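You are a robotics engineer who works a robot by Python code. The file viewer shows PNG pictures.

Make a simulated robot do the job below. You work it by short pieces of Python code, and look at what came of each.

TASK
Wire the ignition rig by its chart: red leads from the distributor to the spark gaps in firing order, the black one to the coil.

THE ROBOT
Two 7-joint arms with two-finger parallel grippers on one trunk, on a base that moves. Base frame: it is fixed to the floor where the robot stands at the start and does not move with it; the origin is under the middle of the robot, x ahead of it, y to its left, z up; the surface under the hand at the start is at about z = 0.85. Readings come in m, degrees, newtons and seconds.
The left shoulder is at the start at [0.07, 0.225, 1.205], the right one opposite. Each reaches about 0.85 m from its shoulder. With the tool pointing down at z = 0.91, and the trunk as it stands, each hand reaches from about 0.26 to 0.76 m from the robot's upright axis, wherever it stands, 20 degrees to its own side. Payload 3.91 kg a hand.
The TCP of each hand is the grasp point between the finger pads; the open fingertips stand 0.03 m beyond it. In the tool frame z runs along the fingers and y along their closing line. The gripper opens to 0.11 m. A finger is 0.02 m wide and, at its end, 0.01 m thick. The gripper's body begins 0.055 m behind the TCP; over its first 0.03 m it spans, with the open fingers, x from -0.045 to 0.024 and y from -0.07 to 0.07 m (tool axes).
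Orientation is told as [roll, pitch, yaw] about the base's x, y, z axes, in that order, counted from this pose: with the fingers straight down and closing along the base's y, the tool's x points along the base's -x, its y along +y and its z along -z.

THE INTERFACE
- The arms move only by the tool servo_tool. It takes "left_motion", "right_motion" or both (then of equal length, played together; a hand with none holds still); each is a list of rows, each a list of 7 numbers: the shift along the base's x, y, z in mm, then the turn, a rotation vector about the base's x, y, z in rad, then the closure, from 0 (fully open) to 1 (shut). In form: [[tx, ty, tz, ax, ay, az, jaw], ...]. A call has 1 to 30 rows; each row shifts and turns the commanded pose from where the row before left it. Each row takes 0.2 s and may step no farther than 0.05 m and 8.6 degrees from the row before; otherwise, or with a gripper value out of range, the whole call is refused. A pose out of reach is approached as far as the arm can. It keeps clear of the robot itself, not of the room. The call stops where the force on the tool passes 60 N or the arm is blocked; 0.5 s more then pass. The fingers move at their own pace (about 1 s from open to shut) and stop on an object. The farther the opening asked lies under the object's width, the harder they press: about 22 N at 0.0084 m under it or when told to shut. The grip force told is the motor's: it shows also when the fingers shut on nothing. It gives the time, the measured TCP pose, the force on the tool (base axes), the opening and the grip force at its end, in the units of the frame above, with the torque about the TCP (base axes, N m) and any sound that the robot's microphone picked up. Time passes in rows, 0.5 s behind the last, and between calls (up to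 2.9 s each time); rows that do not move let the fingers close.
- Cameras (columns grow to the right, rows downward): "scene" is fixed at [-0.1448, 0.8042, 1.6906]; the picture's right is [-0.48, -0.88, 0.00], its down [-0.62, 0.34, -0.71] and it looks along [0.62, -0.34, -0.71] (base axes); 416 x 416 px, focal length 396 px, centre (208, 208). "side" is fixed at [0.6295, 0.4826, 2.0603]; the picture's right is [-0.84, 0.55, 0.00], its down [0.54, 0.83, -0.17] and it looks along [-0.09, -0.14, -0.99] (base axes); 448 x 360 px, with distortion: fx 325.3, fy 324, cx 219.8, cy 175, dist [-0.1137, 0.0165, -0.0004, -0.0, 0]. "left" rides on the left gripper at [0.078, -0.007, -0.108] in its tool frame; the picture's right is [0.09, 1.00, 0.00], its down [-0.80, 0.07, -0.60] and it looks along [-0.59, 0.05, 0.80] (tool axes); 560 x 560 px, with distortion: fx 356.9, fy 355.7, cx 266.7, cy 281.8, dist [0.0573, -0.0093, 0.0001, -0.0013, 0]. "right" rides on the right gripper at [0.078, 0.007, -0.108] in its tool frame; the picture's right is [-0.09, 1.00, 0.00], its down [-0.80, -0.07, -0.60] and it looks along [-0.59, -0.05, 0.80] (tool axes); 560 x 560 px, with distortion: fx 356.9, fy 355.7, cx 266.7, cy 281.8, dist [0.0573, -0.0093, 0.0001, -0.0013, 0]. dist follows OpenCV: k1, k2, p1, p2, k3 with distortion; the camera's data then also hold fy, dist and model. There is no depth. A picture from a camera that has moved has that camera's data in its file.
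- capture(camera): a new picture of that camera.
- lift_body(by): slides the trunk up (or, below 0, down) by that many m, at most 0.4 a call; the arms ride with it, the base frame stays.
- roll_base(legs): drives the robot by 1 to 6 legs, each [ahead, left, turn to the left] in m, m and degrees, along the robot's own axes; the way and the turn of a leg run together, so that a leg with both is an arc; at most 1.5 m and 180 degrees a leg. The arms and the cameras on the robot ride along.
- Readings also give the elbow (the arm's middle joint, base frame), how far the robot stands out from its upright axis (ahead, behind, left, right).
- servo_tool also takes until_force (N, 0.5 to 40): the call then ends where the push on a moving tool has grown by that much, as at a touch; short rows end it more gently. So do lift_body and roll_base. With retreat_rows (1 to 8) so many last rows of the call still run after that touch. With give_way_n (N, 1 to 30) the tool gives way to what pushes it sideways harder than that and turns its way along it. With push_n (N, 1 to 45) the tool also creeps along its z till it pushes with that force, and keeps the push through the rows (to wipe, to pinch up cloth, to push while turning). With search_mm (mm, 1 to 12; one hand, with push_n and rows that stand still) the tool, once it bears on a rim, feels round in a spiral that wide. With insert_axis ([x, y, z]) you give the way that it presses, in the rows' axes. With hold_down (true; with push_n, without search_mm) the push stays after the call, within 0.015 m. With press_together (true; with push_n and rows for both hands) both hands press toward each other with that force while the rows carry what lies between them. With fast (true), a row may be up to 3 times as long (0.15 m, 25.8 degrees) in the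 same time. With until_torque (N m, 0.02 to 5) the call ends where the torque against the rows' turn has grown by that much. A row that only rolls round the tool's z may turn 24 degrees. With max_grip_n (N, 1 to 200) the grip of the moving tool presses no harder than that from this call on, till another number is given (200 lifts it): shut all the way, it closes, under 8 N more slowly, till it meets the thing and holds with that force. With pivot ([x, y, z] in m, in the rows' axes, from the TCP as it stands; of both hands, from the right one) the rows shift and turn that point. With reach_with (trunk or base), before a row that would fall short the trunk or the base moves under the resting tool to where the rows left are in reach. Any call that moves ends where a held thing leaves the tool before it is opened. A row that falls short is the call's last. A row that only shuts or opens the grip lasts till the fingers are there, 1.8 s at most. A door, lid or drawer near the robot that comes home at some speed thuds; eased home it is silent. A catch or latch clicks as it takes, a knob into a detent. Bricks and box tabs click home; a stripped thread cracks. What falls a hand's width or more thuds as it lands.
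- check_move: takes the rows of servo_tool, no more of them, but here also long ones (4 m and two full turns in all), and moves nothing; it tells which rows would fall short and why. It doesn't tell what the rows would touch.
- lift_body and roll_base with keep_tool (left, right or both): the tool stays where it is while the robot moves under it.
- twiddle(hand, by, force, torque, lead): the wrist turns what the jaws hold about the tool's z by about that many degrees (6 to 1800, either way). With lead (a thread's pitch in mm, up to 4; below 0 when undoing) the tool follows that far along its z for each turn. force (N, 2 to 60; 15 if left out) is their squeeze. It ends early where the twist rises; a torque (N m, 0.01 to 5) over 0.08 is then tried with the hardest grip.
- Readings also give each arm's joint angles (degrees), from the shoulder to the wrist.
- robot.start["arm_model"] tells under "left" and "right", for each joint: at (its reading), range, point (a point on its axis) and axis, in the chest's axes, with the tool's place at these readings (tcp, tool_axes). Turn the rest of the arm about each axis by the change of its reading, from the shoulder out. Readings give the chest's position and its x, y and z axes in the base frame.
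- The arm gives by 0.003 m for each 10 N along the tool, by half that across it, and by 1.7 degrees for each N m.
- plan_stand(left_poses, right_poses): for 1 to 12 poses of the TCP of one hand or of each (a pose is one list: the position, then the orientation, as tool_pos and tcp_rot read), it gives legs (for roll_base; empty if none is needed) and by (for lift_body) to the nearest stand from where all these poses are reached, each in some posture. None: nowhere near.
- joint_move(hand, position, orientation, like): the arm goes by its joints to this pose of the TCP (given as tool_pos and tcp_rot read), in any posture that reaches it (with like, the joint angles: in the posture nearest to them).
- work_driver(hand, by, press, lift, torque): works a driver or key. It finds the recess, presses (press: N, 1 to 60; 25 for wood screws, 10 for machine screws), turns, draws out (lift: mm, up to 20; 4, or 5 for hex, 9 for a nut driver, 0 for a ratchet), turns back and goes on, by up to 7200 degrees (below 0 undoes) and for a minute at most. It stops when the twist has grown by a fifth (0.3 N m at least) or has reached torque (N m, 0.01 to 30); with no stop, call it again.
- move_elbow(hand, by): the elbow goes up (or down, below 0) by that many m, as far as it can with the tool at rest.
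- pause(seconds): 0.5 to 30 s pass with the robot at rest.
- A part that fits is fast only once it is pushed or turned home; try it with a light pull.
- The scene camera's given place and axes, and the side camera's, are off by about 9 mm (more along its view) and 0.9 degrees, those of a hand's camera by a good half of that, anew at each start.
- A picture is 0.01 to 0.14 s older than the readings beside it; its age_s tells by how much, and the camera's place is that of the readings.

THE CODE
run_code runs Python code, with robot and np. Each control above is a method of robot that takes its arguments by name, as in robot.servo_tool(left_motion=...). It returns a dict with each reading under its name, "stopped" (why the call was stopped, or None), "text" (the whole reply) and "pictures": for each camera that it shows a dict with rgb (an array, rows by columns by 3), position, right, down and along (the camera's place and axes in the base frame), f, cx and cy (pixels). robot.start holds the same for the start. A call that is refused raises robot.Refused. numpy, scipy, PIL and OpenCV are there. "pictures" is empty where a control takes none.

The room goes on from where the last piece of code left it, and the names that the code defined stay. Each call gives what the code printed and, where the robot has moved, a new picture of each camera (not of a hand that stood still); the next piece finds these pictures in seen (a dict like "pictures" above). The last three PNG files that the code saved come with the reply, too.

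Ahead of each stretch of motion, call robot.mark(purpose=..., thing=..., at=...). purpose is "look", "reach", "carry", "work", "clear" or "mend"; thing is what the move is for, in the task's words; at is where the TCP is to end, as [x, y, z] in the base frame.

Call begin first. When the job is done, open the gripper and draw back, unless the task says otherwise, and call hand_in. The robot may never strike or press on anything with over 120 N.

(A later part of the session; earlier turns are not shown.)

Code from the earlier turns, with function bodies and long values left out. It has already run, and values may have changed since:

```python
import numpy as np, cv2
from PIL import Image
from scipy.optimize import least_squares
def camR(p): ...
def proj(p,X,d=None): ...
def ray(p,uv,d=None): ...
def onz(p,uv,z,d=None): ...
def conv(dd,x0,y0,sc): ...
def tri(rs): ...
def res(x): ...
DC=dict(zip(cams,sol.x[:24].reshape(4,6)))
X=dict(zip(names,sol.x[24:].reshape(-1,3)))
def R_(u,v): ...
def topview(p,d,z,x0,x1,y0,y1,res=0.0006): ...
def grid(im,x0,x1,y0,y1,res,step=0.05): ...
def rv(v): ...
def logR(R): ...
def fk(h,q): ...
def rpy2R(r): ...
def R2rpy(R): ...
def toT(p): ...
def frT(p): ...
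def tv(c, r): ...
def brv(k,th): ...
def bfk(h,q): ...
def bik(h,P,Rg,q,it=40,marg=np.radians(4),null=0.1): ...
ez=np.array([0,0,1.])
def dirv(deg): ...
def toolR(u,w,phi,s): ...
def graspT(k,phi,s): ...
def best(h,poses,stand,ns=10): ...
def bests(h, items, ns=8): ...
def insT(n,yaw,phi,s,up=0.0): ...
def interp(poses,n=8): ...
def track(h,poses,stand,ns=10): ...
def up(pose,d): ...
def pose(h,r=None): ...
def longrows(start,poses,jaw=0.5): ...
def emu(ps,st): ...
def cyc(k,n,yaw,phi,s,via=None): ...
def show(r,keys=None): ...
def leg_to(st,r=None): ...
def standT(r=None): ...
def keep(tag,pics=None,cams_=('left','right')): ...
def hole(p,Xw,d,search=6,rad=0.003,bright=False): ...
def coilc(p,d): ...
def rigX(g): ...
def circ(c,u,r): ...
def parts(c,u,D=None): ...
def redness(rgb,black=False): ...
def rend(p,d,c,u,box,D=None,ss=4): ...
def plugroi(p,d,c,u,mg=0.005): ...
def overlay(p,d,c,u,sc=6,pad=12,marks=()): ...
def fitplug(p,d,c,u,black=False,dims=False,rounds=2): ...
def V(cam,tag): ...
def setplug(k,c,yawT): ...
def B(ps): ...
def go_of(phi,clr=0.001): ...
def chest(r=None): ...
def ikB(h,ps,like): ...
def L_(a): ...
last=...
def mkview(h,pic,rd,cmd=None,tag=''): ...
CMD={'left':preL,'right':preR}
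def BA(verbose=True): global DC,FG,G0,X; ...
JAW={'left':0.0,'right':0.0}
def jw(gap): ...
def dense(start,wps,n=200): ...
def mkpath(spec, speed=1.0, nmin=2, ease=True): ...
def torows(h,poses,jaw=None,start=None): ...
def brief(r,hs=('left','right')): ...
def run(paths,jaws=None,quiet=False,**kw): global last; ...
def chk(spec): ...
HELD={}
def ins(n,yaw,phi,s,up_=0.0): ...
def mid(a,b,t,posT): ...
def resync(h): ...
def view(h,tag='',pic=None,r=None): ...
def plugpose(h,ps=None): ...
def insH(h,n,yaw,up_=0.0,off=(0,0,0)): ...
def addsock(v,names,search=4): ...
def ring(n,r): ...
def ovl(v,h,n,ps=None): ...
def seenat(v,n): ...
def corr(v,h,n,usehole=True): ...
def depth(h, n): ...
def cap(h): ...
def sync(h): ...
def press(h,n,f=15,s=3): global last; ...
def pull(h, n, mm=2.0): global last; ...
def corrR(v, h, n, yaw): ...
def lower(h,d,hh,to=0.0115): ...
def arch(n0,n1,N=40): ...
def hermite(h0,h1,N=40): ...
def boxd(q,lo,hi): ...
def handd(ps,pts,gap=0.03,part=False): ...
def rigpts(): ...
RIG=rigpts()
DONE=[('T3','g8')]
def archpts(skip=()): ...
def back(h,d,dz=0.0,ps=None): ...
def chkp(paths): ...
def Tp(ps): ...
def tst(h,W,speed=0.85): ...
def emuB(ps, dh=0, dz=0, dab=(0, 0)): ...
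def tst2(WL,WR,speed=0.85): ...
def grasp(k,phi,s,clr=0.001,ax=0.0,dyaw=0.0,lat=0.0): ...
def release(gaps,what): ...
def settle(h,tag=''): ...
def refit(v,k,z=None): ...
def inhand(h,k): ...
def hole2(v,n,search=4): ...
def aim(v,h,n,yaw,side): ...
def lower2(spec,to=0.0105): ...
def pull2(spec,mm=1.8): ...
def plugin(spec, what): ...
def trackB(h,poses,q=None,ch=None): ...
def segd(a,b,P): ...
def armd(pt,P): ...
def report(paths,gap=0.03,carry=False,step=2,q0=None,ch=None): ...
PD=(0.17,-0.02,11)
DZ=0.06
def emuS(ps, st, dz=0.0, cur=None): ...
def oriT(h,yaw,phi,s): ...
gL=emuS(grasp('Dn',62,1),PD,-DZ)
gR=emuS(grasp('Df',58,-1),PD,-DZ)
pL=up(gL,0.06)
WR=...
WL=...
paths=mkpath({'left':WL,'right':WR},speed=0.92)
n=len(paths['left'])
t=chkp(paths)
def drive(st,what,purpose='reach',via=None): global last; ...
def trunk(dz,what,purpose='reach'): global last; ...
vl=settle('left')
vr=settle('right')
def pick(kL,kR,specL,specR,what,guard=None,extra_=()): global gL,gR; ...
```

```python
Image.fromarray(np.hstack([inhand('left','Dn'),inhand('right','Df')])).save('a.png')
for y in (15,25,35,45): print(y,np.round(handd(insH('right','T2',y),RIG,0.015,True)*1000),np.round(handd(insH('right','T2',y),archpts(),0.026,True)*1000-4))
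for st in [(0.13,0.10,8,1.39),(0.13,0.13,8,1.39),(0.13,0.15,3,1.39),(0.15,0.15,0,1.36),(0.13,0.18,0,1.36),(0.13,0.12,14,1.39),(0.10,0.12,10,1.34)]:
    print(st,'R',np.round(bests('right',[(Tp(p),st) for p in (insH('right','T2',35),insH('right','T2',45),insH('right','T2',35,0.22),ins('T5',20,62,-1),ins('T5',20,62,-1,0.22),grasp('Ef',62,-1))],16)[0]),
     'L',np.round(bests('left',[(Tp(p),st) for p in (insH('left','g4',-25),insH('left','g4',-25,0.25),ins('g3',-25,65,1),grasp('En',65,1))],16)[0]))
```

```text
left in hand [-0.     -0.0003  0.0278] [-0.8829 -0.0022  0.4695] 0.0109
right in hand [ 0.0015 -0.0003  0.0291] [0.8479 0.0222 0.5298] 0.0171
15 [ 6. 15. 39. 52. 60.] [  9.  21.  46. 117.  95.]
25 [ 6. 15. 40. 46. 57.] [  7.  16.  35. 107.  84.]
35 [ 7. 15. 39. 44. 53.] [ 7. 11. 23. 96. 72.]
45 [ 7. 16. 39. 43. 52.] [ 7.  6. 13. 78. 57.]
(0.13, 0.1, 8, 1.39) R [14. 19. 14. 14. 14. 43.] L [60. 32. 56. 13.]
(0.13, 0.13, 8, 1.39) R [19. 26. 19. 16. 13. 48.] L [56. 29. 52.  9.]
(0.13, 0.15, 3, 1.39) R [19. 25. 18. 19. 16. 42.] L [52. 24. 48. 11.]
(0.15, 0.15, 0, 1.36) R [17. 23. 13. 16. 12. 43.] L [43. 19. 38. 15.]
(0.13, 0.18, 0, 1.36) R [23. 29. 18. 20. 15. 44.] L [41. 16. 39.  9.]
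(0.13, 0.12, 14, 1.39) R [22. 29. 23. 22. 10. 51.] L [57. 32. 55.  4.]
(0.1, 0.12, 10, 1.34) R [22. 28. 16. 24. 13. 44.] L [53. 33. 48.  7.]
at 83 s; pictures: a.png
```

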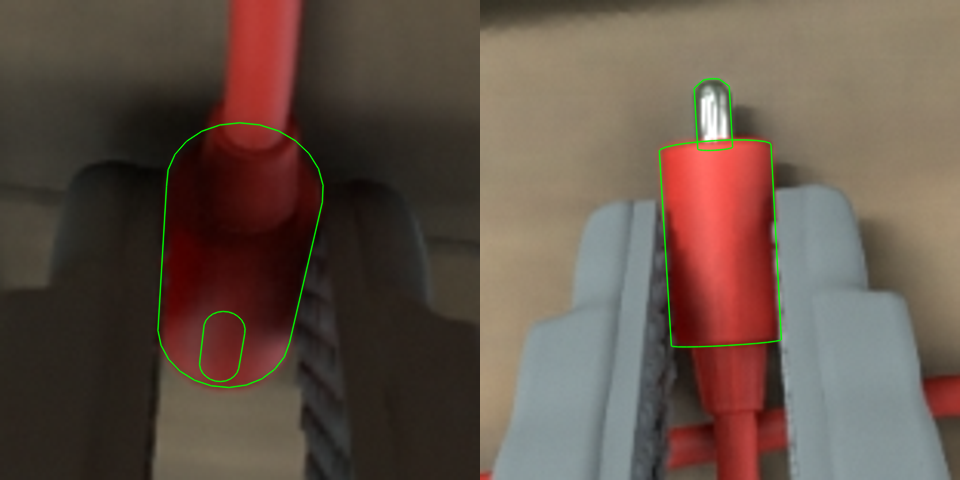

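```python
def ride(ps,st,dz=0.0,cur=None):
    c=cur or standT(); Rz=rv(ez*np.radians(st[2]-c[2])); return (frT([st[0],st[1],0])+Rz@(ps[0]-frT([c[0],c[1],0]))+ez*dz,Rz@ps[1])
def chest_at(st,dz):
    o,Rc=chest(); return ride((o,Rc),st,dz)
def simdrive(st,dz,poses=None,q=None):
    c=np.array(standT()[:3]); A=archpts(); poses=poses or CMD
    for h in poses:
        o,Rc=chest(); pts=bfk(h,np.radians([last[h+'_joint angles'] if q is None else q[h]]))[2][0]@Rc.T+o; a=[];b=[]
        for t in np.linspace(0,1,7):
            s=c+(np.array(st[:3])-c)*t; a.append(int(handd(ride(poses[h],s,dz),np.r_[A,RIG],0.016)*1000-4)); b.append(int(armd(np.array([ride((p,np.eye(3)),s,dz)[0] for p in pts]),np.r_[A,RIG])*1000))
        print('drive',h,a,b)
def simat(st,dz,WL,WR,gap=0.016,carry=True,tail=None,speed=0.9):
    # path as it would run after driving to st and lifting by dz
    global CMD
    keepc=dict(CMD); CMD={h:ride(keepc[h],st,dz) for h in keepc}
    paths=mkpath({'left':WL,'right':WR},speed=speed); report(paths,gap,carry,ch=chest_at(st,dz)); CMD=keepc
    full={h:[emuS(p,st,dz) for p in paths[h]+([tail[h]] if tail else [])] for h in paths}; print(len(paths['left']),chkp(full)[:400])
def oriH(h,yaw): return insH(h,'C',yaw)[1]
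def slerpR(Ra,Rb,t): return rv(logR(Rb@Ra.T)*t)@Ra
QE=(0.13,0.15,3); dz=0.09
simdrive(QE,dz)
sL=ride(CMD['left'],QE,dz); sR=ride(CMD['right'],QE,dz); print(toT(sL[0]),toT(sR[0]))
eL=insH('left','g4',-25,0.035); eR=insH('right','T2',28,0.045); print(toT(eL[0]),toT(eR[0]))
def planD(sL,sR):
    WL=[(frT([0.51,0.11,1.12]),slerpR(sL[1],oriH('left',-60),0.3)),(frT([0.58,0.30,1.23]),slerpR(sL[1],oriH('left',-60),0.75)),(frT([0.56,0.50,1.21]),oriH('left',-45)),(frT([0.56,0.56,1.12]),oriH('left',-30)),eL]
    WR=[(frT([0.78,-0.01,1.10]),slerpR(sR[1],eR[1],0.2)),(frT([0.66,0.08,1.21]),slerpR(sR[1],eR[1],0.6)),(frT([0.50,0.28,1.23]),slerpR(sR[1],eR[1],0.92)),(frT([0.465,0.39,1.15]),eR[1]),eR]
    return WL,WR
simat(QE,dz,*planD(sL,sR),tail={'left':insH('left','g4',-25),'right':insH('right','T2',28)})
```

```text
drive left [161, 145, 131, 119, 100, 79, 59] [155, 149, 144, 140, 134, 124, 109]
drive right [36, 42, 48, 55, 63, 71, 79] [203, 208, 213, 218, 223, 222, 206]
[0.4476 0.0882 0.9725] [0.8533 0.026  0.9719]
[0.5635 0.5571 0.9926] [0.4977 0.4143 1.0405]
left arch [56, 57, 59, 62, 70, 59, 63, 64, 76, 101, 130, 143, 140, 124, 114] rig min 39
left arm  [125, 150, 161, 166, 174, 185, 197, 207, 226, 253, 280, 279, 223, 151, 112] ikerr 0 q4max 128 end [  56.   81. -120.   95.   33.   12. -107.]
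right arch [222, 240, 251, 248, 229, 206, 181, 140, 101, 70, 56, 45, 53, 29, 13] rig min 51
right arm  [228, 263, 285, 296, 302, 300, 286, 256, 223, 199, 182, 150, 135, 100, 71] ikerr 41 q4max 131 end [  68.  -17. -117.   84.  -30.  -73.  137.]
cable [127, 129, 127, 115, 101, 93, 92, 96, 109, 100, 85, 77, 74, 48, 30] 
span  [350, 293, 254, 227, 208, 198, 192, 193, 196, 198, 196, 189, 171, 151, 145]
30 right hand would fall short: row 23 (row 23: the arm would meet the robot's body; short by 0.022 m and 1.0 degrees; another posture of the arm reaches the last pose; with reach_with the robot looks for a place from which the rows are in reach)
at 83 s; pictures: scene, side
```

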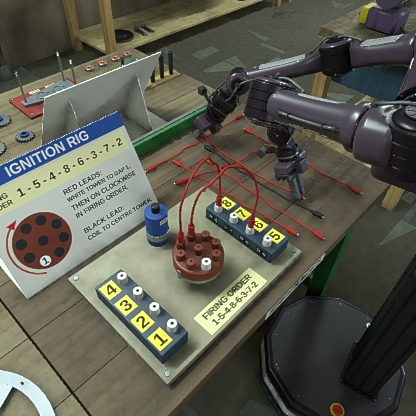

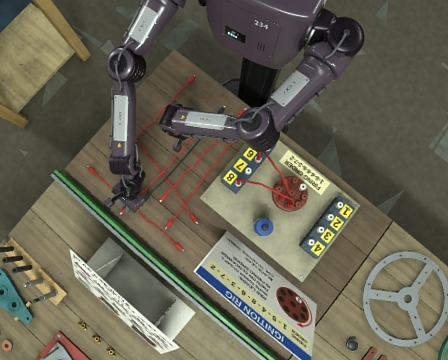

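```python
QE=(0.09,0.15,3); dz=0.08
print(np.round(bests('right',[(Tp(grasp('Ef',62,-1)),(*QE,1.41)),(Tp(ins('T5',20,62,-1)),(*QE,1.41))],16)[0]),np.round(bests('left',[(Tp(grasp('En',p,1)),(*QE,1.41)) for p in (65,70)],16)[0]))
simdrive(QE,dz)
sL=ride(CMD['left'],QE,dz); sR=ride(CMD['right'],QE,dz)
def planD(sL,sR):
    WL=[(frT([0.48,0.11,1.11]),slerpR(sL[1],oriH('left',-60),0.3)),(frT([0.55,0.30,1.215]),slerpR(sL[1],oriH('left',-60),0.75)),(frT([0.555,0.50,1.19]),oriH('left',-45)),(frT([0.56,0.56,1.10]),oriH('left',-30)),eL]
    WR=[(frT([0.75,0.0,1.09]),slerpR(sR[1],oriH('right',55),0.25)),(frT([0.64,0.09,1.19]),slerpR(sR[1],oriH('right',55),0.7)),(frT([0.51,0.29,1.215]),oriH('right',52)),(frT([0.47,0.395,1.14]),oriH('right',33)),eR]
    return WL,WR
simat(QE,dz,*planD(sL,sR),tail={'left':insH('left','g4',-25),'right':insH('right','T2',28)})
```

```text
[24. 23.] [ 7. 10.]
drive left [155, 139, 124, 111, 97, 78, 58] [146, 139, 135, 133, 124, 114, 96]
drive right [30, 43, 56, 71, 85, 101, 116] [195, 204, 214, 224, 219, 199, 179]
left arch [61, 58, 56, 49, 49, 57, 48, 43, 51, 76, 109, 131, 139, 125, 114] rig min 39
left arm  [102, 125, 145, 152, 157, 165, 177, 189, 210, 236, 263, 272, 223, 150, 112] ikerr 0 q4max 126 end [  56.   79. -114.   92.   27.   12. -106.]
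right arch [185, 203, 223, 234, 230, 202, 173, 139, 97, 66, 44, 40, 44, 29, 13] rig min 51
right arm  [188, 228, 266, 288, 301, 306, 302, 286, 245, 202, 169, 149, 121, 85, 64] ikerr 0 q4max 124 end [  60.   -8. -111.   84.    1.  -70.   98.]
cable [131, 127, 121, 111, 98, 89, 80, 72, 81, 87, 74, 72, 76, 48, 30] 
span  [379, 320, 271, 239, 215, 199, 188, 184, 183, 183, 182, 179, 172, 152, 145]
29 every row is in reach
at 83 s; pictures: scene, side
```

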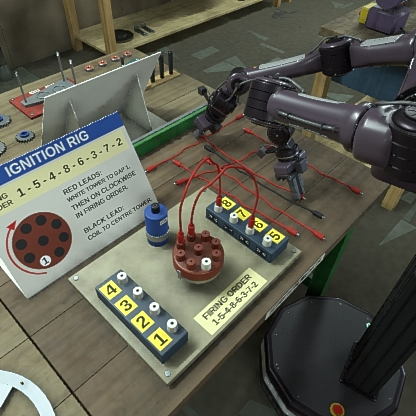

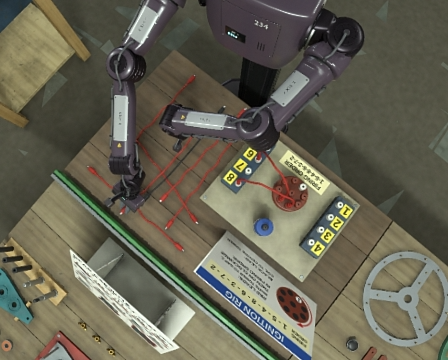

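```python
QE=(0.09,0.14,2.5)
trunk(dz,'third red lead','carry')
if last['stopped'] is None: drive(QE,'third red lead','carry')
if last['stopped'] is None:
    for h in CMD: CMD[h]=((CMD[h][0]+pose(h)[0])/2,pose(h)[1])
    WL,WR=planD(CMD['left'],CMD['right']); paths=mkpath({'left':WL,'right':WR},speed=0.9); report(paths,0.016,True)
    t=chkp({'left':paths['left']+[insH('left','g4',-25)],'right':paths['right']+[insH('right','T2',28)]}); print(len(paths['left']),t)
    if 'every row' in t:
        robot.mark(purpose='carry',thing='third red lead',at=L_(eR[0])); run(paths)
```

```text
t 84.8 stopped: None {}
  left [0.4819 0.1146 0.9612] off cmd mm [-1.   2.  -1.3] deg [0.1 0.  0.1] F [-0.4, 0.4, -0.3] gap 0.0148 22.6 q [  80.  -12. -121.   70.  -66.   27.  -14.]
  right [0.8751 0.2317 0.9596] off cmd mm [-0.6 -0.1 -2.3] deg [ 0.1 -0.1  0.1] F [-0.1, 0.5, -0.6] gap 0.0146 21.8 q [ 66.  14. -88.  40. -40. -29. -64.]
stand [0.0878 0.1423 2.778  1.4088]
t 86.9 stopped: None {}
  left [0.362  0.2007 0.9621] off cmd mm [-0.1  2.5 -0.4] deg [-0.  -0.1 -0.1] F [-0.4, 0.2, -0.7] gap 0.0148 22.2 q [  80.  -12. -121.   70.  -66.   27.  -14.]
  right [0.7694 0.2596 0.9628] off cmd mm [ 1.5 -0.5  0.9] deg [ 0.3 -0.2 -0.1] F [-0.2, -0.5, 0.0] gap 0.0146 22.5 q [ 66.  14. -88.  41. -40. -29. -64.]
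left arch [68, 62, 57, 48, 49, 57, 48, 43, 51, 76, 109, 131, 139, 125, 114] rig min 39
left arm  [108, 128, 146, 151, 156, 165, 177, 189, 210, 236, 263, 272, 223, 150, 112] ikerr 0 q4max 126 end [  56.   80. -114.   91.   27.   13. -105.]
right arch [190, 205, 224, 234, 230, 202, 173, 139, 97, 66, 44, 40, 44, 29, 13] rig min 51
right arm  [194, 230, 265, 287, 301, 306, 302, 286, 245, 202, 169, 149, 122, 85, 65] ikerr 0 q4max 123 end [  60.  -10. -111.   82.    0.  -70.   98.]
cable [138, 131, 122, 109, 97, 89, 80, 72, 81, 87, 74, 72, 76, 48, 30] 
span  [380, 321, 271, 239, 216, 199, 188, 184, 183, 183, 182, 179, 172, 152, 145]
29 every row is in reach
t 94.1 stopped: None {"left joints allow a turn about the tool's z of": [70.0, -280.0], "right joints allow a turn about the tool's z of": [110.0, -90.0]}
  left [0.369  0.7014 0.9917] off cmd mm [ 0.6 -0.1 -0.9] deg [-0.1  0.   0.2] F [0.4, 0.8, 0.6] gap 0.0148 21.9 q [  64.   78. -123.   91.   29.   12. -103.]
  right [0.3488 0.5431 1.039 ] off cmd mm [-0.1 -2.4 -1.5] deg [0.1 0.1 0. ] F [1.3, 0.3, -1.8] gap 0.0147 22.2 q [  59.   -9. -111.   82.    4.  -69.   94.]
at 94 s; pictures: scene, right, left, side
```

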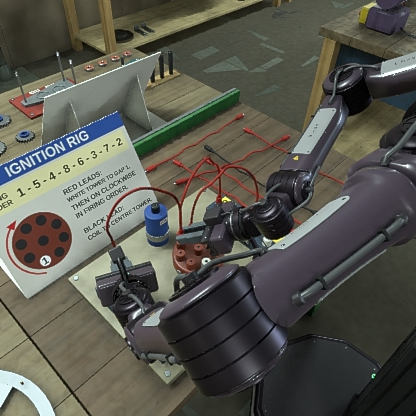

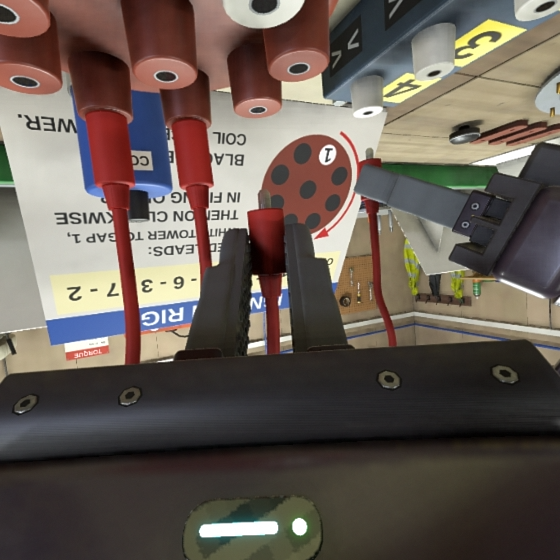

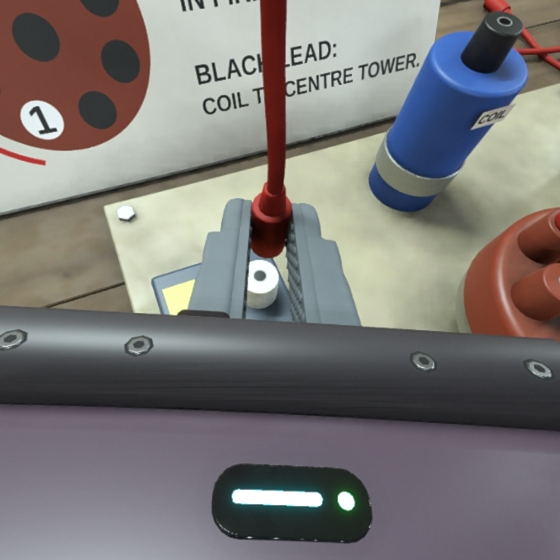

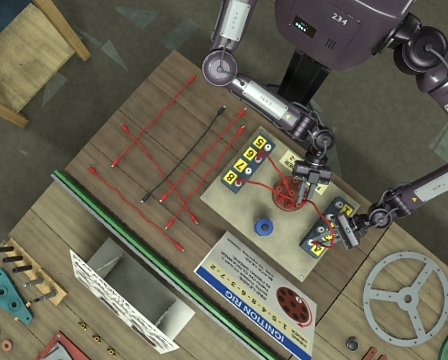

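```python
def register(v,names,sig=0.001):
    # shift of the view that best explains the seen sockets; returns a corrected view
    uv=[];tl=[]
    for n in names:
        Xn,im,u_=hole2(v,n,search=5); uv.append(u_); tl.append(cv2.resize(im,(160,160)))
    uv=np.array(uv); XX=np.array([X[n] for n in names])
    def f(t): return np.r_[((proj(v['p'],XX-t,DC[v['cam']])-uv)/0.4).ravel(),t/sig]
    o=least_squares(f,np.zeros(3),loss='soft_l1',x_scale=1e-3); t=o.x
    print(v['cam'],'view shift (table, mm)',np.round(toT(t)*1000,1),'res px',np.round(o.fun[:-3]*0.4,1))
    w=dict(v); w['p']=dict(v['p']); w['p']['position']=v['p']['position']+t; w['pose']=(v['pose'][0]+t,v['pose'][1]); return w,np.hstack(tl)
def aim2(v,h,n):
    c,u=plugpose(h,v['pose']); tip=c+u*0.022; d=X[n]-tip; d[2]=0; hh=c[2]-0.014-X[n][2]
    print(h,'correct',np.round(toT(d)*1000,1),'height',round(hh*1000,1),'tilt',np.round(np.degrees(toT(u)[:2]),1)); return d,hh
vl=settle('left','hov3'); vr=settle('right','hov3')
wr,t1=register(vr,['T2','T1','C','T5','g3','g4']); wl,t2=register(vl,['g4','coil'])
dL,hL=aim2(wl,'left','g4'); dR,hR=aim2(wr,'right','T2')
Image.fromarray(np.hstack([t1,t2])).save('a.png')
Image.fromarray(np.hstack([ovl(wl,'left','g4',wl['pose']),ovl(wr,'left','g4',wl['pose']),ovl(wr,'right','T2',wr['pose'])])).save('b.png')
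```

```text
right T2 score 34 shift [2.8 1.  0. ]
right T1 score 44 shift [2.2 1.  0. ]
right C score 45 shift [2.7 0.4 0. ]
right T5 score 57 shift [ 3.  -0.3  0. ]
right g3 score 81 shift [0.9 0.1 0. ]
right g4 score 82 shift [0.9 0.1 0. ]
right view shift (table, mm) [-0.6  0.1 -0.9] res px [ 0.  -0.1 -0.1  0.1 -0.1 -0.2  0.1 -0.4  0.2  1.4  0.1  1.2]
left g4 score 99 shift [0.5 0.9 0. ]
left coil score 46 shift [ 1.6 -1.6  0. ]
left view shift (table, mm) [ 0.2 -1.1 -1.4] res px [ 0.2  0.  -0.1 -0. ]
left correct [-0.3  1.6  0. ] height 33.4 tilt [-0.  -0.2]
right correct [1.3 1.1 0. ] height 43.2 tilt [-0.1  0.2]
at 94 s; pictures: a.png, b.png
```

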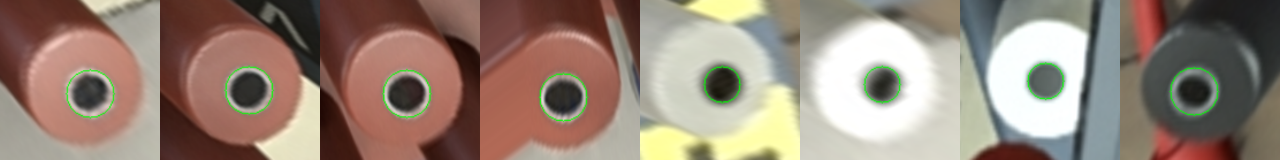

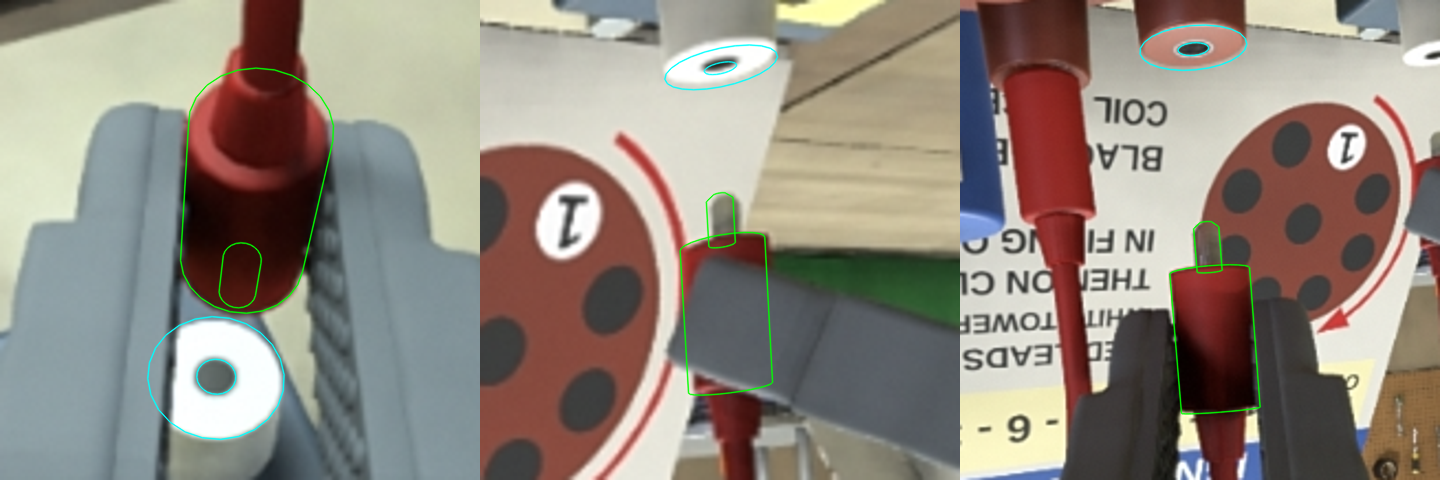

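```python
def press(h,n,f=14,s=3):
    global last
    pv=CMD[h][1]@(HELD[h][0]+HELD[h][1]*0.014)
    kw=dict(push_n=f,search_mm=s,insert_axis=[0,0,-1]); kw[h+'_motion']=[[0,0,0,0,0,0,1.0]]*3
    try: last=robot.servo_tool(pivot=L_(pv),**kw)
    except robot.Refused as e: print('refused',e); last=robot.servo_tool(**kw)
    brief(last,[h]); print('depth',depth(h,n)); sync(h)
print(plugin({'right':('T2',dR,hR),'left':('g4',dL,hL)},'third red lead into tower T2 and spark gap 4'))
```

```text
lowered None [[0.4, 0.4, 0.4], [-0.1, 0.9, -0.7]]
t 99.3 stopped: stopped in row 3 (right hand): it sank and bears again, or is held from two sides; the commanded pose is now the measured one {'left_mean force': [0.04, 0.22, -0.13], 'right_mean force': [-0.69, -0.28, 6.88], "right joints allow a turn about the tool's z of": [90.0, -60.0], 'the right tool went since the first touch': [-0.0002, 0.0, -0.0068], 'heard': 'snap', 'stopped in row 3 (right hand)': 'it sank and bears again, or is held from two sides; the commanded pose is now the measured one'}
  right [0.3493 0.5454 0.9953] off cmd mm [ -0.3  -0.1 -11.7] deg [ 0.5 -0.2  0. ] F [0.7, -0.3, -0.3] gap 0.0147 22.0 q [  57.  -12. -117.   75.    9.  -65.   95.]
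depth -0.0
t 103.2 stopped: stopped in row 3 (left hand): it sank and bears again, or is held from two sides; the commanded pose is now the measured one {'left_mean force': [-0.04, 0.49, 6.62], 'right_mean force': [0.14, -0.9, -0.68], "left joints allow a turn about the tool's z of": [80.0, -280.0], 'the left tool went since the first touch': [-0.0002, 0.0, -0.0065], 'heard': 'snap', 'stopped in row 3 (left hand)': 'it sank and bears again, or is held from two sides; the commanded pose is now the measured one'}
  left [0.3687 0.7013 0.9577] off cmd mm [  0.8  -1.3 -11.7] deg [-0.  -0.9  0.1] F [-0.5, 0.9, 1.3] gap 0.0148 22.0 q [  57.   71. -122.   82.   36.   12. -100.]
depth 0.6
right pull: rose mm 0.1 F [-1.8, -1.3, -3.7] [-2.03, -1.39, -3.44] heard None None depth 0.1
left pull: rose mm 0.1 F [0.2, -1.2, -4.9] [0.34, -1.26, -4.04] heard None None depth 0.6
True
at 104 s; pictures: scene, right, left, side
```

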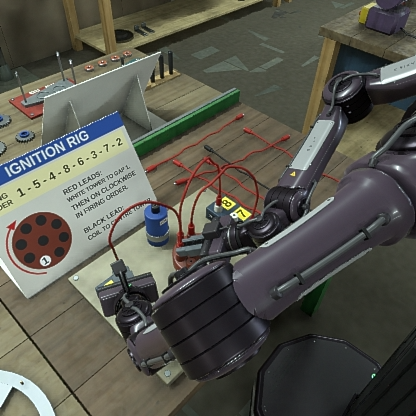

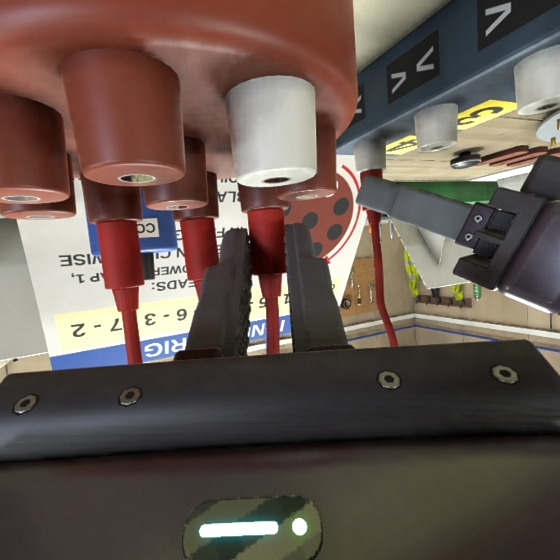

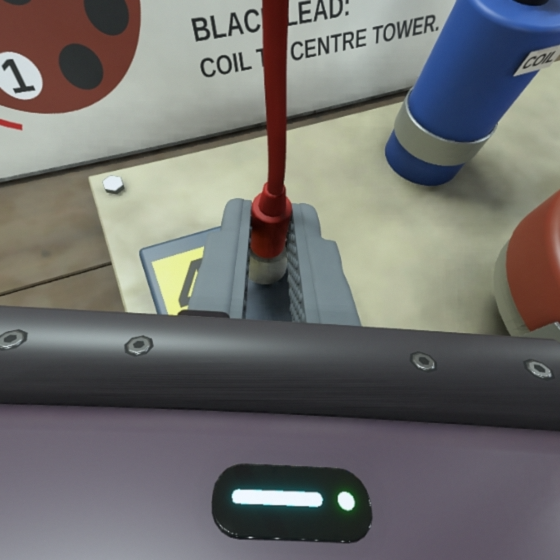

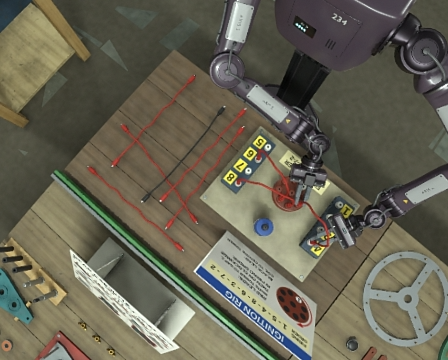

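```python
DONE.append(('T2','g4'))
for ph,dy in [(66,0),(68,3),(70,3)]:
    gL=grasp('En',ph,1,dyaw=dy); gR=grasp('Ef',62,-1); pL=up(gL,0.06); pR=up(gR,0.06)
    WL=[back('left',0.04,0.015),(frT([0.50,0.53,1.13]),oriH('left',-35)),(frT([0.53,0.42,1.21]),oriH('left',-50)),(frT([0.53,0.27,1.215]),slerpR(pL[1],oriH('left',-60),0.7)),(frT([0.44,0.10,1.11]),slerpR(pL[1],oriH('left',-60),0.28)),pL]
    WR=[back('right',0.035,0.015),(frT([0.465,0.385,1.14]),oriH('right',35)),(frT([0.51,0.27,1.215]),oriH('right',52)),(frT([0.63,0.09,1.18]),slerpR(pR[1],oriH('right',55),0.7)),(frT([0.73,0.03,1.06]),slerpR(pR[1],oriH('right',55),0.25)),pR]
    paths=mkpath({'left':WL,'right':WR},speed=0.95); t=chkp({'left':paths['left']+[up(gL,0.03),up(gL,-0.002)],'right':paths['right']+[up(gR,0.03),gR]}); print(ph,dy,len(paths['left']),t[:300])
    if 'every row' in t: break
report(paths,0.026)
```

```text
66 0 30 every row is in reach
left arch [29, 36, 23, 27, 49, 49, 42, 52, 53, 56, 64, 73, 80, 93, 103] rig min 49
left arm  [129, 184, 189, 168, 151, 154, 177, 181, 175, 168, 162, 157, 142, 122, 99] ikerr 0 q4max 131 end [  72.  -12. -115.   73.  -68.   13.   -8.]
right arch [23, 34, 41, 33, 44, 81, 113, 143, 166, 189, 199, 183, 170, 155, 151] rig min 50
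right arm  [85, 101, 128, 155, 183, 224, 266, 291, 291, 282, 265, 243, 212, 180, 164] ikerr 0 q4max 125 end [ 67.  15. -96.  46. -42. -22. -62.]
at 104 s; pictures: scene, side
```

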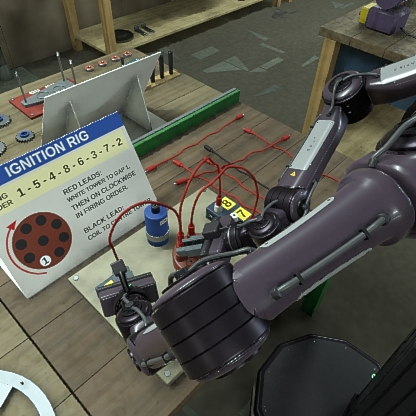

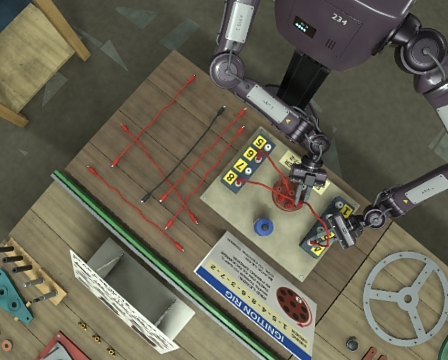

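```python
n=len(paths['left'])
release({'left':0.026,'right':0.025},'third red lead')
robot.mark(purpose='reach',thing='both plugs of the fourth red lead',at=L_(pL[0]))
run(paths,{h:np.where(np.arange(n)<n//2,JAW[h],jw(0.030)) for h in paths})
```

```text
released [0.0261, 0.0245] None
t 112.8 stopped: None {"left joints allow a turn about the tool's z of": [120.0, -190.0], "right joints allow a turn about the tool's z of": [220.0, -150.0]}
  left [0.3303 0.1604 0.9425] off cmd mm [ 0.6 -0.8 -0.3] deg [ 0.1 -0.2 -0.5] F [0.2, -0.2, -0.7] gap 0.0295 0.0 q [  72.  -12. -114.   74.  -69.   12.   -8.]
  right [0.7308 0.2752 0.9427] off cmd mm [-0.5  0.5  0.4] deg [0.2 0.3 0.2] F [0.0, -0.1, -0.6] gap 0.0299 0.1 q [ 67.  15. -93.  46. -42. -24. -64.]
at 113 s; pictures: scene, right, left, side
```

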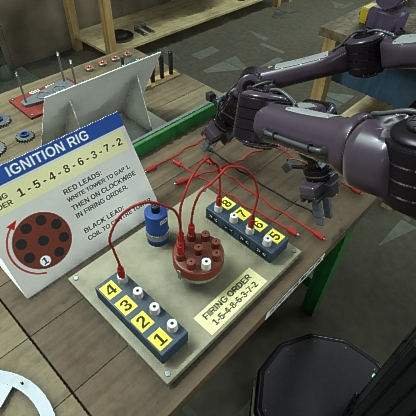

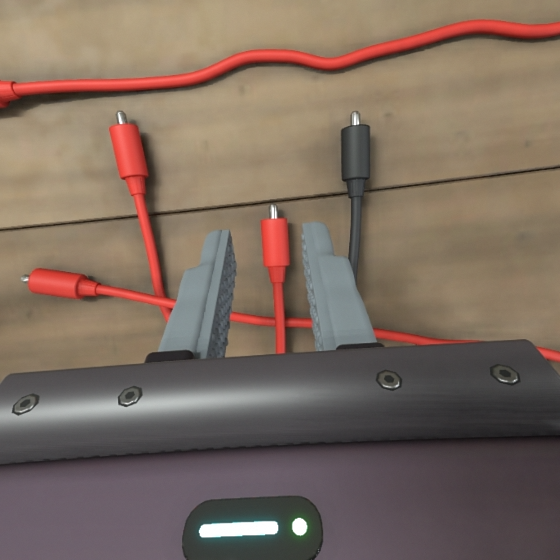

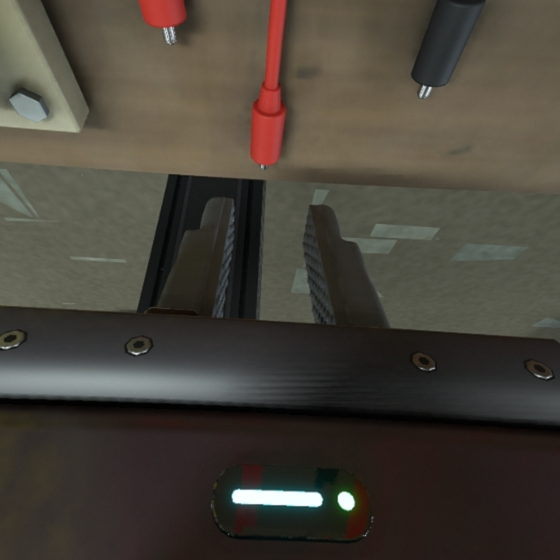

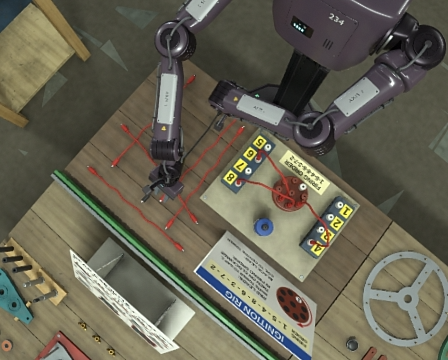

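```python
print(pick('En','Ef',dict(phi=66,s=1,ax=-0.001),dict(phi=62,s=-1,ax=-0.001),'both plugs of the fourth red lead',extra_=[('right','Kf'),('right','Ff'),('right','Gl')]))
```

```text
En [0.3511 0.0566 0.858 ] shift [-0.9  2.4  0. ] yaw 177.8 was 178.4 0.0051
Ef [0.7922 0.0391 0.858 ] shift [-0.9 -0.9  0.2] yaw -2.6 was -1.7 0.009
Kf [ 0.8373 -0.0124  0.858 ] shift [-0.3 -0.2  0.2] yaw -3.3 was -3.6 0.0203
Ff [0.8532 0.1189 0.858 ] shift [ 2.  -1.1  0.5] yaw 3.3 was -0.5 0.0081
Gl [0.7806 0.1758 0.858 ] shift [-0.4  0.5  0.2] yaw 75.6 was 75.1 0.0061
every row is in reach
left arch [104, 102, 102] rig min 43
left arm  [94, 76, 65] ikerr 0 q4max 73 end [  64.  -14. -117.   62.  -67.    9.  -16.]
right arch [150, 149, 149] rig min 107
right arm  [163, 156, 147] ikerr 0 q4max 46 end [ 60.   8. -91.  32. -35. -22. -72.]
t 115.4 stopped: None {"left joints allow a turn about the tool's z of": [60.0, -200.0], "right joints allow a turn about the tool's z of": [170.0, -150.0]}
  left [0.3305 0.1641 0.882 ] off cmd mm [ 1.4  0.7 -1. ] deg [0.1 0.  0.2] F [-0.4, -0.5, 0.5] gap 0.0295 0.0 q [  65.  -15. -121.   62.  -64.   13.  -14.]
  right [0.7305 0.2733 0.8845] off cmd mm [ 1.1 -0.1  1.4] deg [-0.   0.1 -0.4] F [0.2, 0.3, 0.5] gap 0.0299 0.1 q [ 61.   6. -94.  29. -34. -20. -70.]
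t 116.4 stopped: None {'left_mean force': [0.36, 0.2, 0.18], 'right_mean force': [-0.02, 0.09, 0.19], "left joints allow a turn about the tool's z of": [60.0, -200.0], "right joints allow a turn about the tool's z of": [170.0, -150.0]}
  left [0.3309 0.1642 0.8816] off cmd mm [ 1.8  0.8 -1.4] deg [0.3 0.1 0.1] F [-0.5, 0.1, -0.3] gap 0.0146 21.8 q [  65.  -15. -121.   62.  -64.   13.  -14.]
  right [0.7308 0.2736 0.8844] off cmd mm [1.4 0.2 1.3] deg [ 0.1  0.1 -0.4] F [-0.1, 1.4, -0.5] gap 0.0146 22.9 q [ 61.   6. -94.  28. -34. -19. -70.]
True
at 117 s; pictures: scene, right, left, side
```

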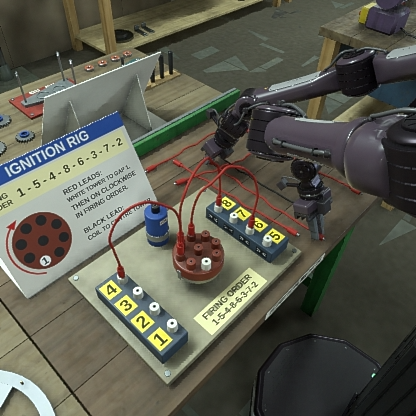

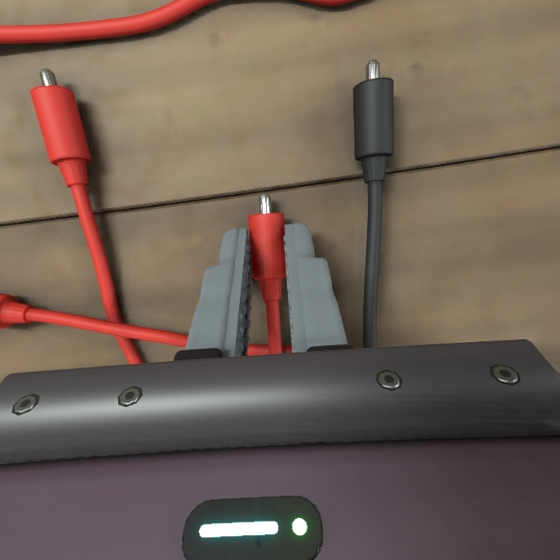

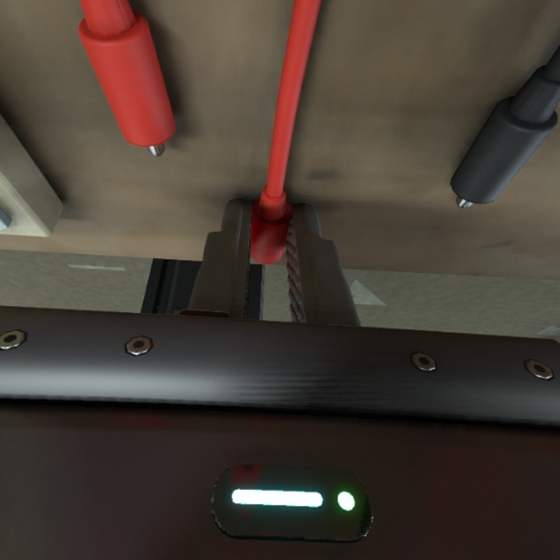

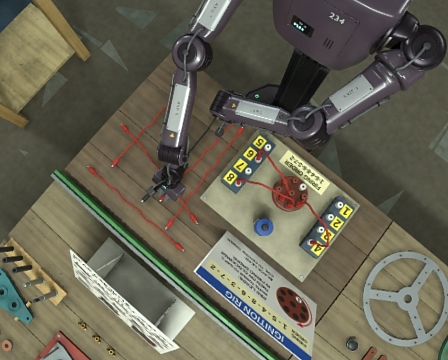

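```python
Image.fromarray(np.hstack([inhand('left','En'),inhand('right','Ef')])).save('a.png')
for y in (0,10,20,30): print(y,np.round(handd(insH('right','T5',y),RIG,0.015,True)*1000),np.round(handd(insH('right','T5',y),archpts(),0.026,True)*1000-4),np.round(handd(insH('right','T5',y,0.04),archpts(),0.016,True)*1000-4))
sL,sR=CMD['left'],CMD['right']
eL=insH('left','g3',-25,0.035); eR=insH('right','T5',15,0.04); print(toT(eL[0]),toT(eR[0]))
WL=[up(sL,frT([0.012,0,0.06])),(frT([0.44,0.10,1.11]),slerpR(sL[1],oriH('left',-60),0.3)),(frT([0.52,0.30,1.215]),slerpR(sL[1],oriH('left',-60),0.75)),(frT([0.50,0.50,1.19]),oriH('left',-48)),(frT([0.48,0.56,1.10]),oriH('left',-35)),eL]
WR=[up(sR,frT([-0.015,0,0.06])),(frT([0.72,0.02,1.08]),slerpR(sR[1],oriH('right',55),0.25)),(frT([0.62,0.09,1.19]),slerpR(sR[1],oriH('right',55),0.7)),(frT([0.49,0.28,1.215]),oriH('right',48)),(frT([0.455,0.345,1.12]),oriH('right',25)),eR]
paths=mkpath({'left':WL,'right':WR},speed=0.97); report(paths,0.016,True)
t=chkp({'left':paths['left']+[insH('left','g3',-25)],'right':paths['right']+[insH('right','T5',15)]}); print(len(paths['left']),t)
```

```text
left in hand [-0.0025 -0.0001  0.0278] [-0.9133 -0.0015  0.4072] 0.0099
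right in hand [-0.0004 -0.0003  0.0293] [0.8842 0.0125 0.467 ] 0.0169
0 [ 5. 14. 36. 60. 59.] [ 16.  31.  48. 109.  97.] [ 16.  30.  37. 109.  89.]
10 [ 5. 12. 39. 59. 65.] [20. 35. 36. 90. 78.] [19. 34. 25. 90. 74.]
20 [ 5. 12. 43. 42. 72.] [23. 38. 22. 70. 57.] [22. 36. 12. 70. 55.]
30 [ 5. 12. 49. 19. 78.] [25. 40.  7. 50. 36.] [24. 38. -3. 50. 35.]
[0.5077 0.5572 0.9931] [0.4933 0.3355 1.0322]
left arch [101, 92, 81, 74, 63, 56, 43, 43, 45, 52, 32, 36, 62, 56, 40] rig min 41
left arm  [77, 115, 142, 153, 158, 162, 170, 183, 166, 159, 178, 205, 219, 156, 112] ikerr 0 q4max 134 end [  59.   83. -128.   95.   41.   14. -106.]
right arch [146, 141, 164, 187, 207, 200, 177, 153, 122, 85, 43, 33, 30, 22, 18] rig min 44
right arm  [153, 168, 212, 252, 280, 298, 306, 303, 273, 224, 184, 163, 131, 100, 79] ikerr 0 q4max 129 end [  62.   -6. -123.   90.   25.  -85.   92.]
cable [172, 159, 147, 132, 109, 89, 75, 71, 74, 89, 64, 52, 47, 29, 8] 
span  [387, 348, 302, 267, 235, 210, 192, 185, 185, 183, 182, 186, 190, 202, 208]
29 every row is in reach
at 117 s; pictures: scene, side, a.png
```

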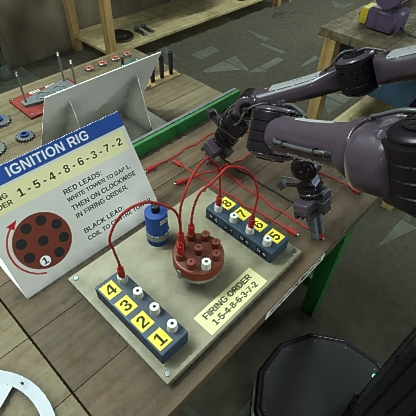

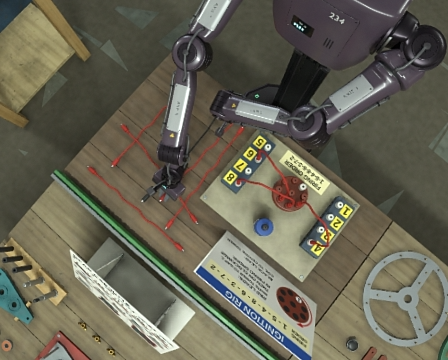

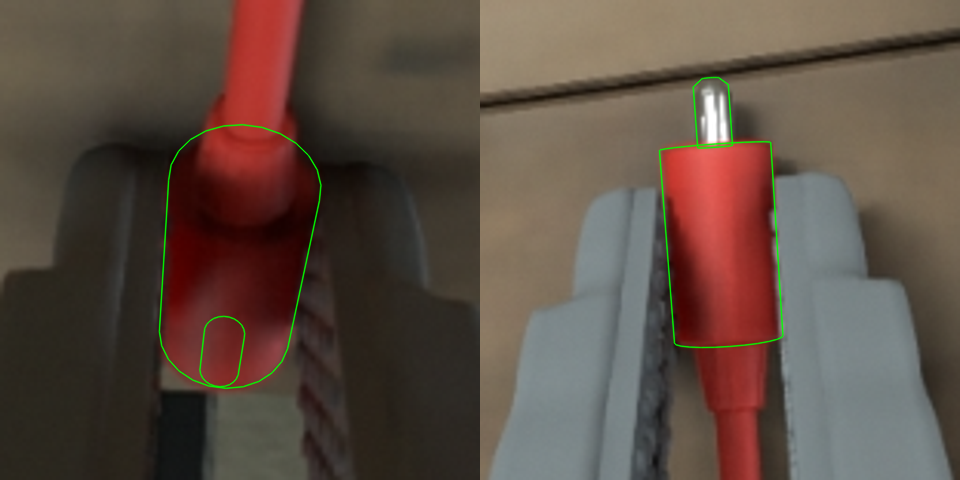

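```python
robot.mark(purpose='carry',thing='fourth red lead',at=L_(eR[0])); _=run(paths)
```

```text
t 123.6 stopped: None {"left joints allow a turn about the tool's z of": [70.0, -280.0], "right joints allow a turn about the tool's z of": [160.0, -190.0]}
  left [0.3145 0.6868 0.9929] off cmd mm [-0.7  2.1 -0.2] deg [-0.   0.3  0.2] F [0.4, 0.2, 0.1] gap 0.0146 22.6 q [  64.   82. -133.   94.   41.   14. -105.]
  right [0.3707 0.4691 1.031 ] off cmd mm [ 2.1  0.  -1.2] deg [-0.3  0.4  0.4] F [0.9, -0.8, -0.4] gap 0.0145 22.1 q [  62.   -5. -122.   90.   28.  -83.   89.]
at 124 s; pictures: scene, right, left, side
```

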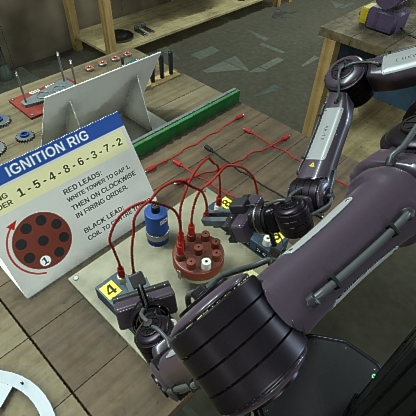

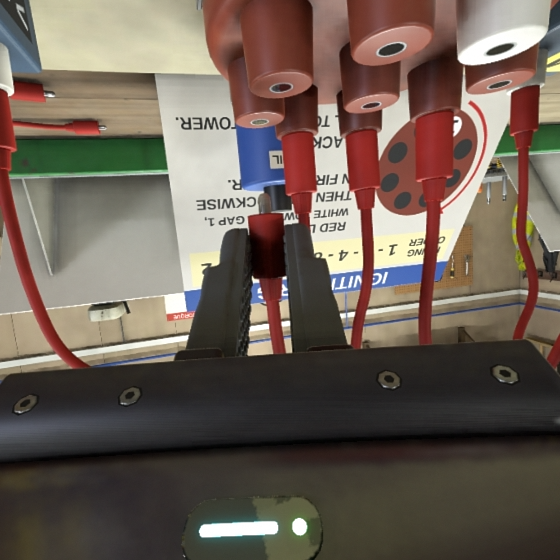

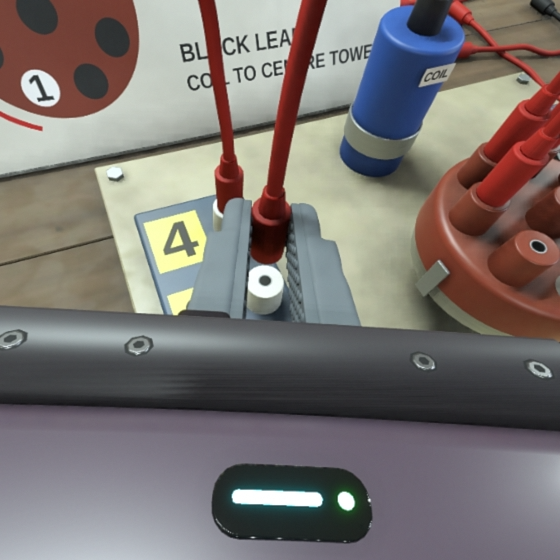

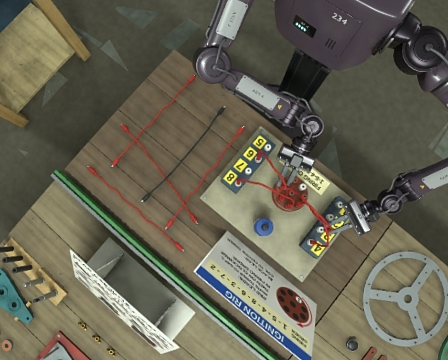

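```python
vl=settle('left','hov4'); vr=settle('right','hov4')
wr,t1=register(vr,['T5','T6','C','T7','T1','T0']); wl,t2=register(vl,['g3','T1'])
dL,hL=aim2(wl,'left','g3'); dR,hR=aim2(wr,'right','T5')
Image.fromarray(np.hstack([t1,t2])).save('a.png')
Image.fromarray(np.hstack([ovl(wl,'left','g3',wl['pose']),ovl(wr,'right','T5',wr['pose'])])).save('b.png')
```

```text
right T5 score 31 shift [3.  0.7 0. ]
right T6 score 41 shift [2.2 1.  0. ]
right C score 25 shift [2.1 1.4 0. ]
right T7 score 45 shift [1.6 1.2 0. ]
right T1 score 32 shift [1.5 2.  0. ]
right T0 score 124 shift [1.2 1.7 0. ]
right view shift (table, mm) [ 0.5  0.  -1. ] res px [ 0.1 -0.2 -0.5 -0.3  0.2  0.1  0.6 -0.4 -0.1  0.5 -0.2  0.5]
left g3 score 109 shift [ 0.5 -0.4  0. ]
left T1 score 59 shift [ 0.8 -1.3  0. ]
left view shift (table, mm) [-0.4  0.3 -0.7] res px [-0.  -0.4  0.   0.5]
left correct [ 1.2 -2.2  0. ] height 33.6 tilt [-0.3 -0. ]
right correct [-1.2  0.4  0. ] height 38.2 tilt [-0.4 -0.2]
at 124 s; pictures: a.png, b.png
```

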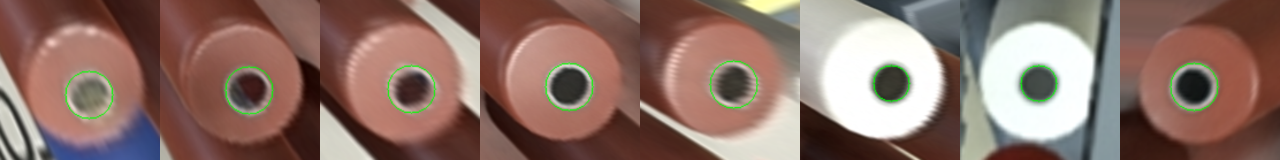

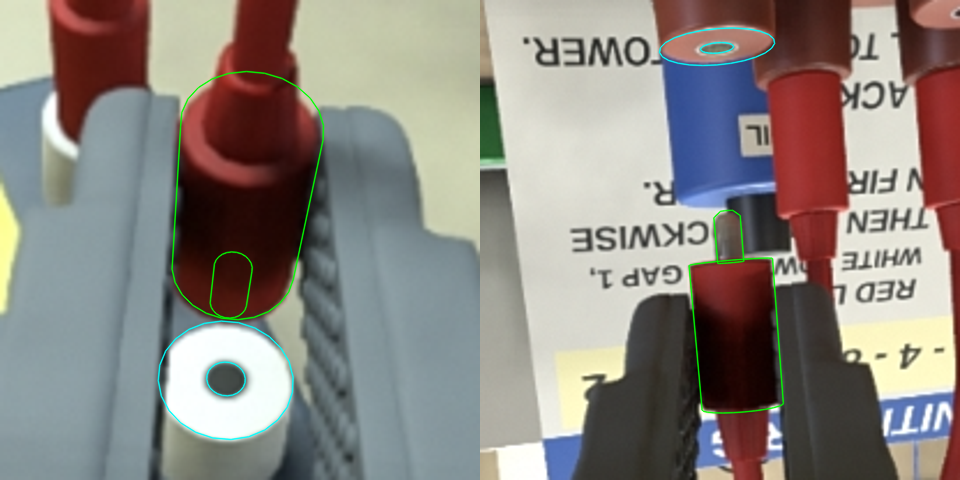

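```python
print(plugin({'right':('T5',dR,hR),'left':('g3',dL,hL)},'fourth red lead into tower T5 and spark gap 3'))
```

```text
lowered None [[0.5, 0.0, -0.3], [0.5, 1.1, 0.0]]
t 129.1 stopped: stopped in row 3 (right hand): it sank and bears again, or is held from two sides; the commanded pose is now the measured one {'left_mean force': [-0.1, -0.01, -0.18], 'right_mean force': [0.11, 0.28, 6.9], "right joints allow a turn about the tool's z of": [150.0, -160.0], 'the right tool went since the first touch': [-0.0002, 0.0003, -0.0066], 'heard': 'snap', 'stopped in row 3 (right hand)': 'it sank and bears again, or is held from two sides; the commanded pose is now the measured one'}
  right [0.3693 0.4697 0.9931] off cmd mm [  0.9   0.8 -10.8] deg [ 0.4 -0.3 -0.1] F [-0.7, -0.5, 0.3] gap 0.0145 22.0 q [  59.   -7. -126.   83.   29.  -80.   91.]
depth 0.9
t 133.8 stopped: stopped in row 3 (left hand): it sank and bears again, or is held from two sides; the commanded pose is now the measured one {'left_mean force': [0.3, 0.18, 7.52], 'right_mean force': [-0.41, -0.29, -1.36], "left joints allow a turn about the tool's z of": [70.0, -280.0], 'the left tool went since the first touch': [-0.0003, 0.0003, -0.0069], 'heard': 'snap', 'stopped in row 3 (left hand)': 'it sank and bears again, or is held from two sides; the commanded pose is now the measured one'}
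  left [0.316  0.6853 0.9566] off cmd mm [  0.2   0.7 -12.8] deg [-0.1 -1.1 -0.2] F [0.6, -0.6, 1.7] gap 0.0146 22.0 q [  54.   74. -128.   86.   49.   13. -102.]
depth -1.1
right pull: rose mm 0.1 F [-1.2, -2.9, -4.9] [-1.21, -1.82, -4.05] heard None None depth 0.9
left pull: rose mm 0.2 F [-0.5, -1.9, -6.3] [-0.28, -1.02, -4.36] heard None None depth -1.2
True
at 135 s; pictures: scene, right, left, side
```

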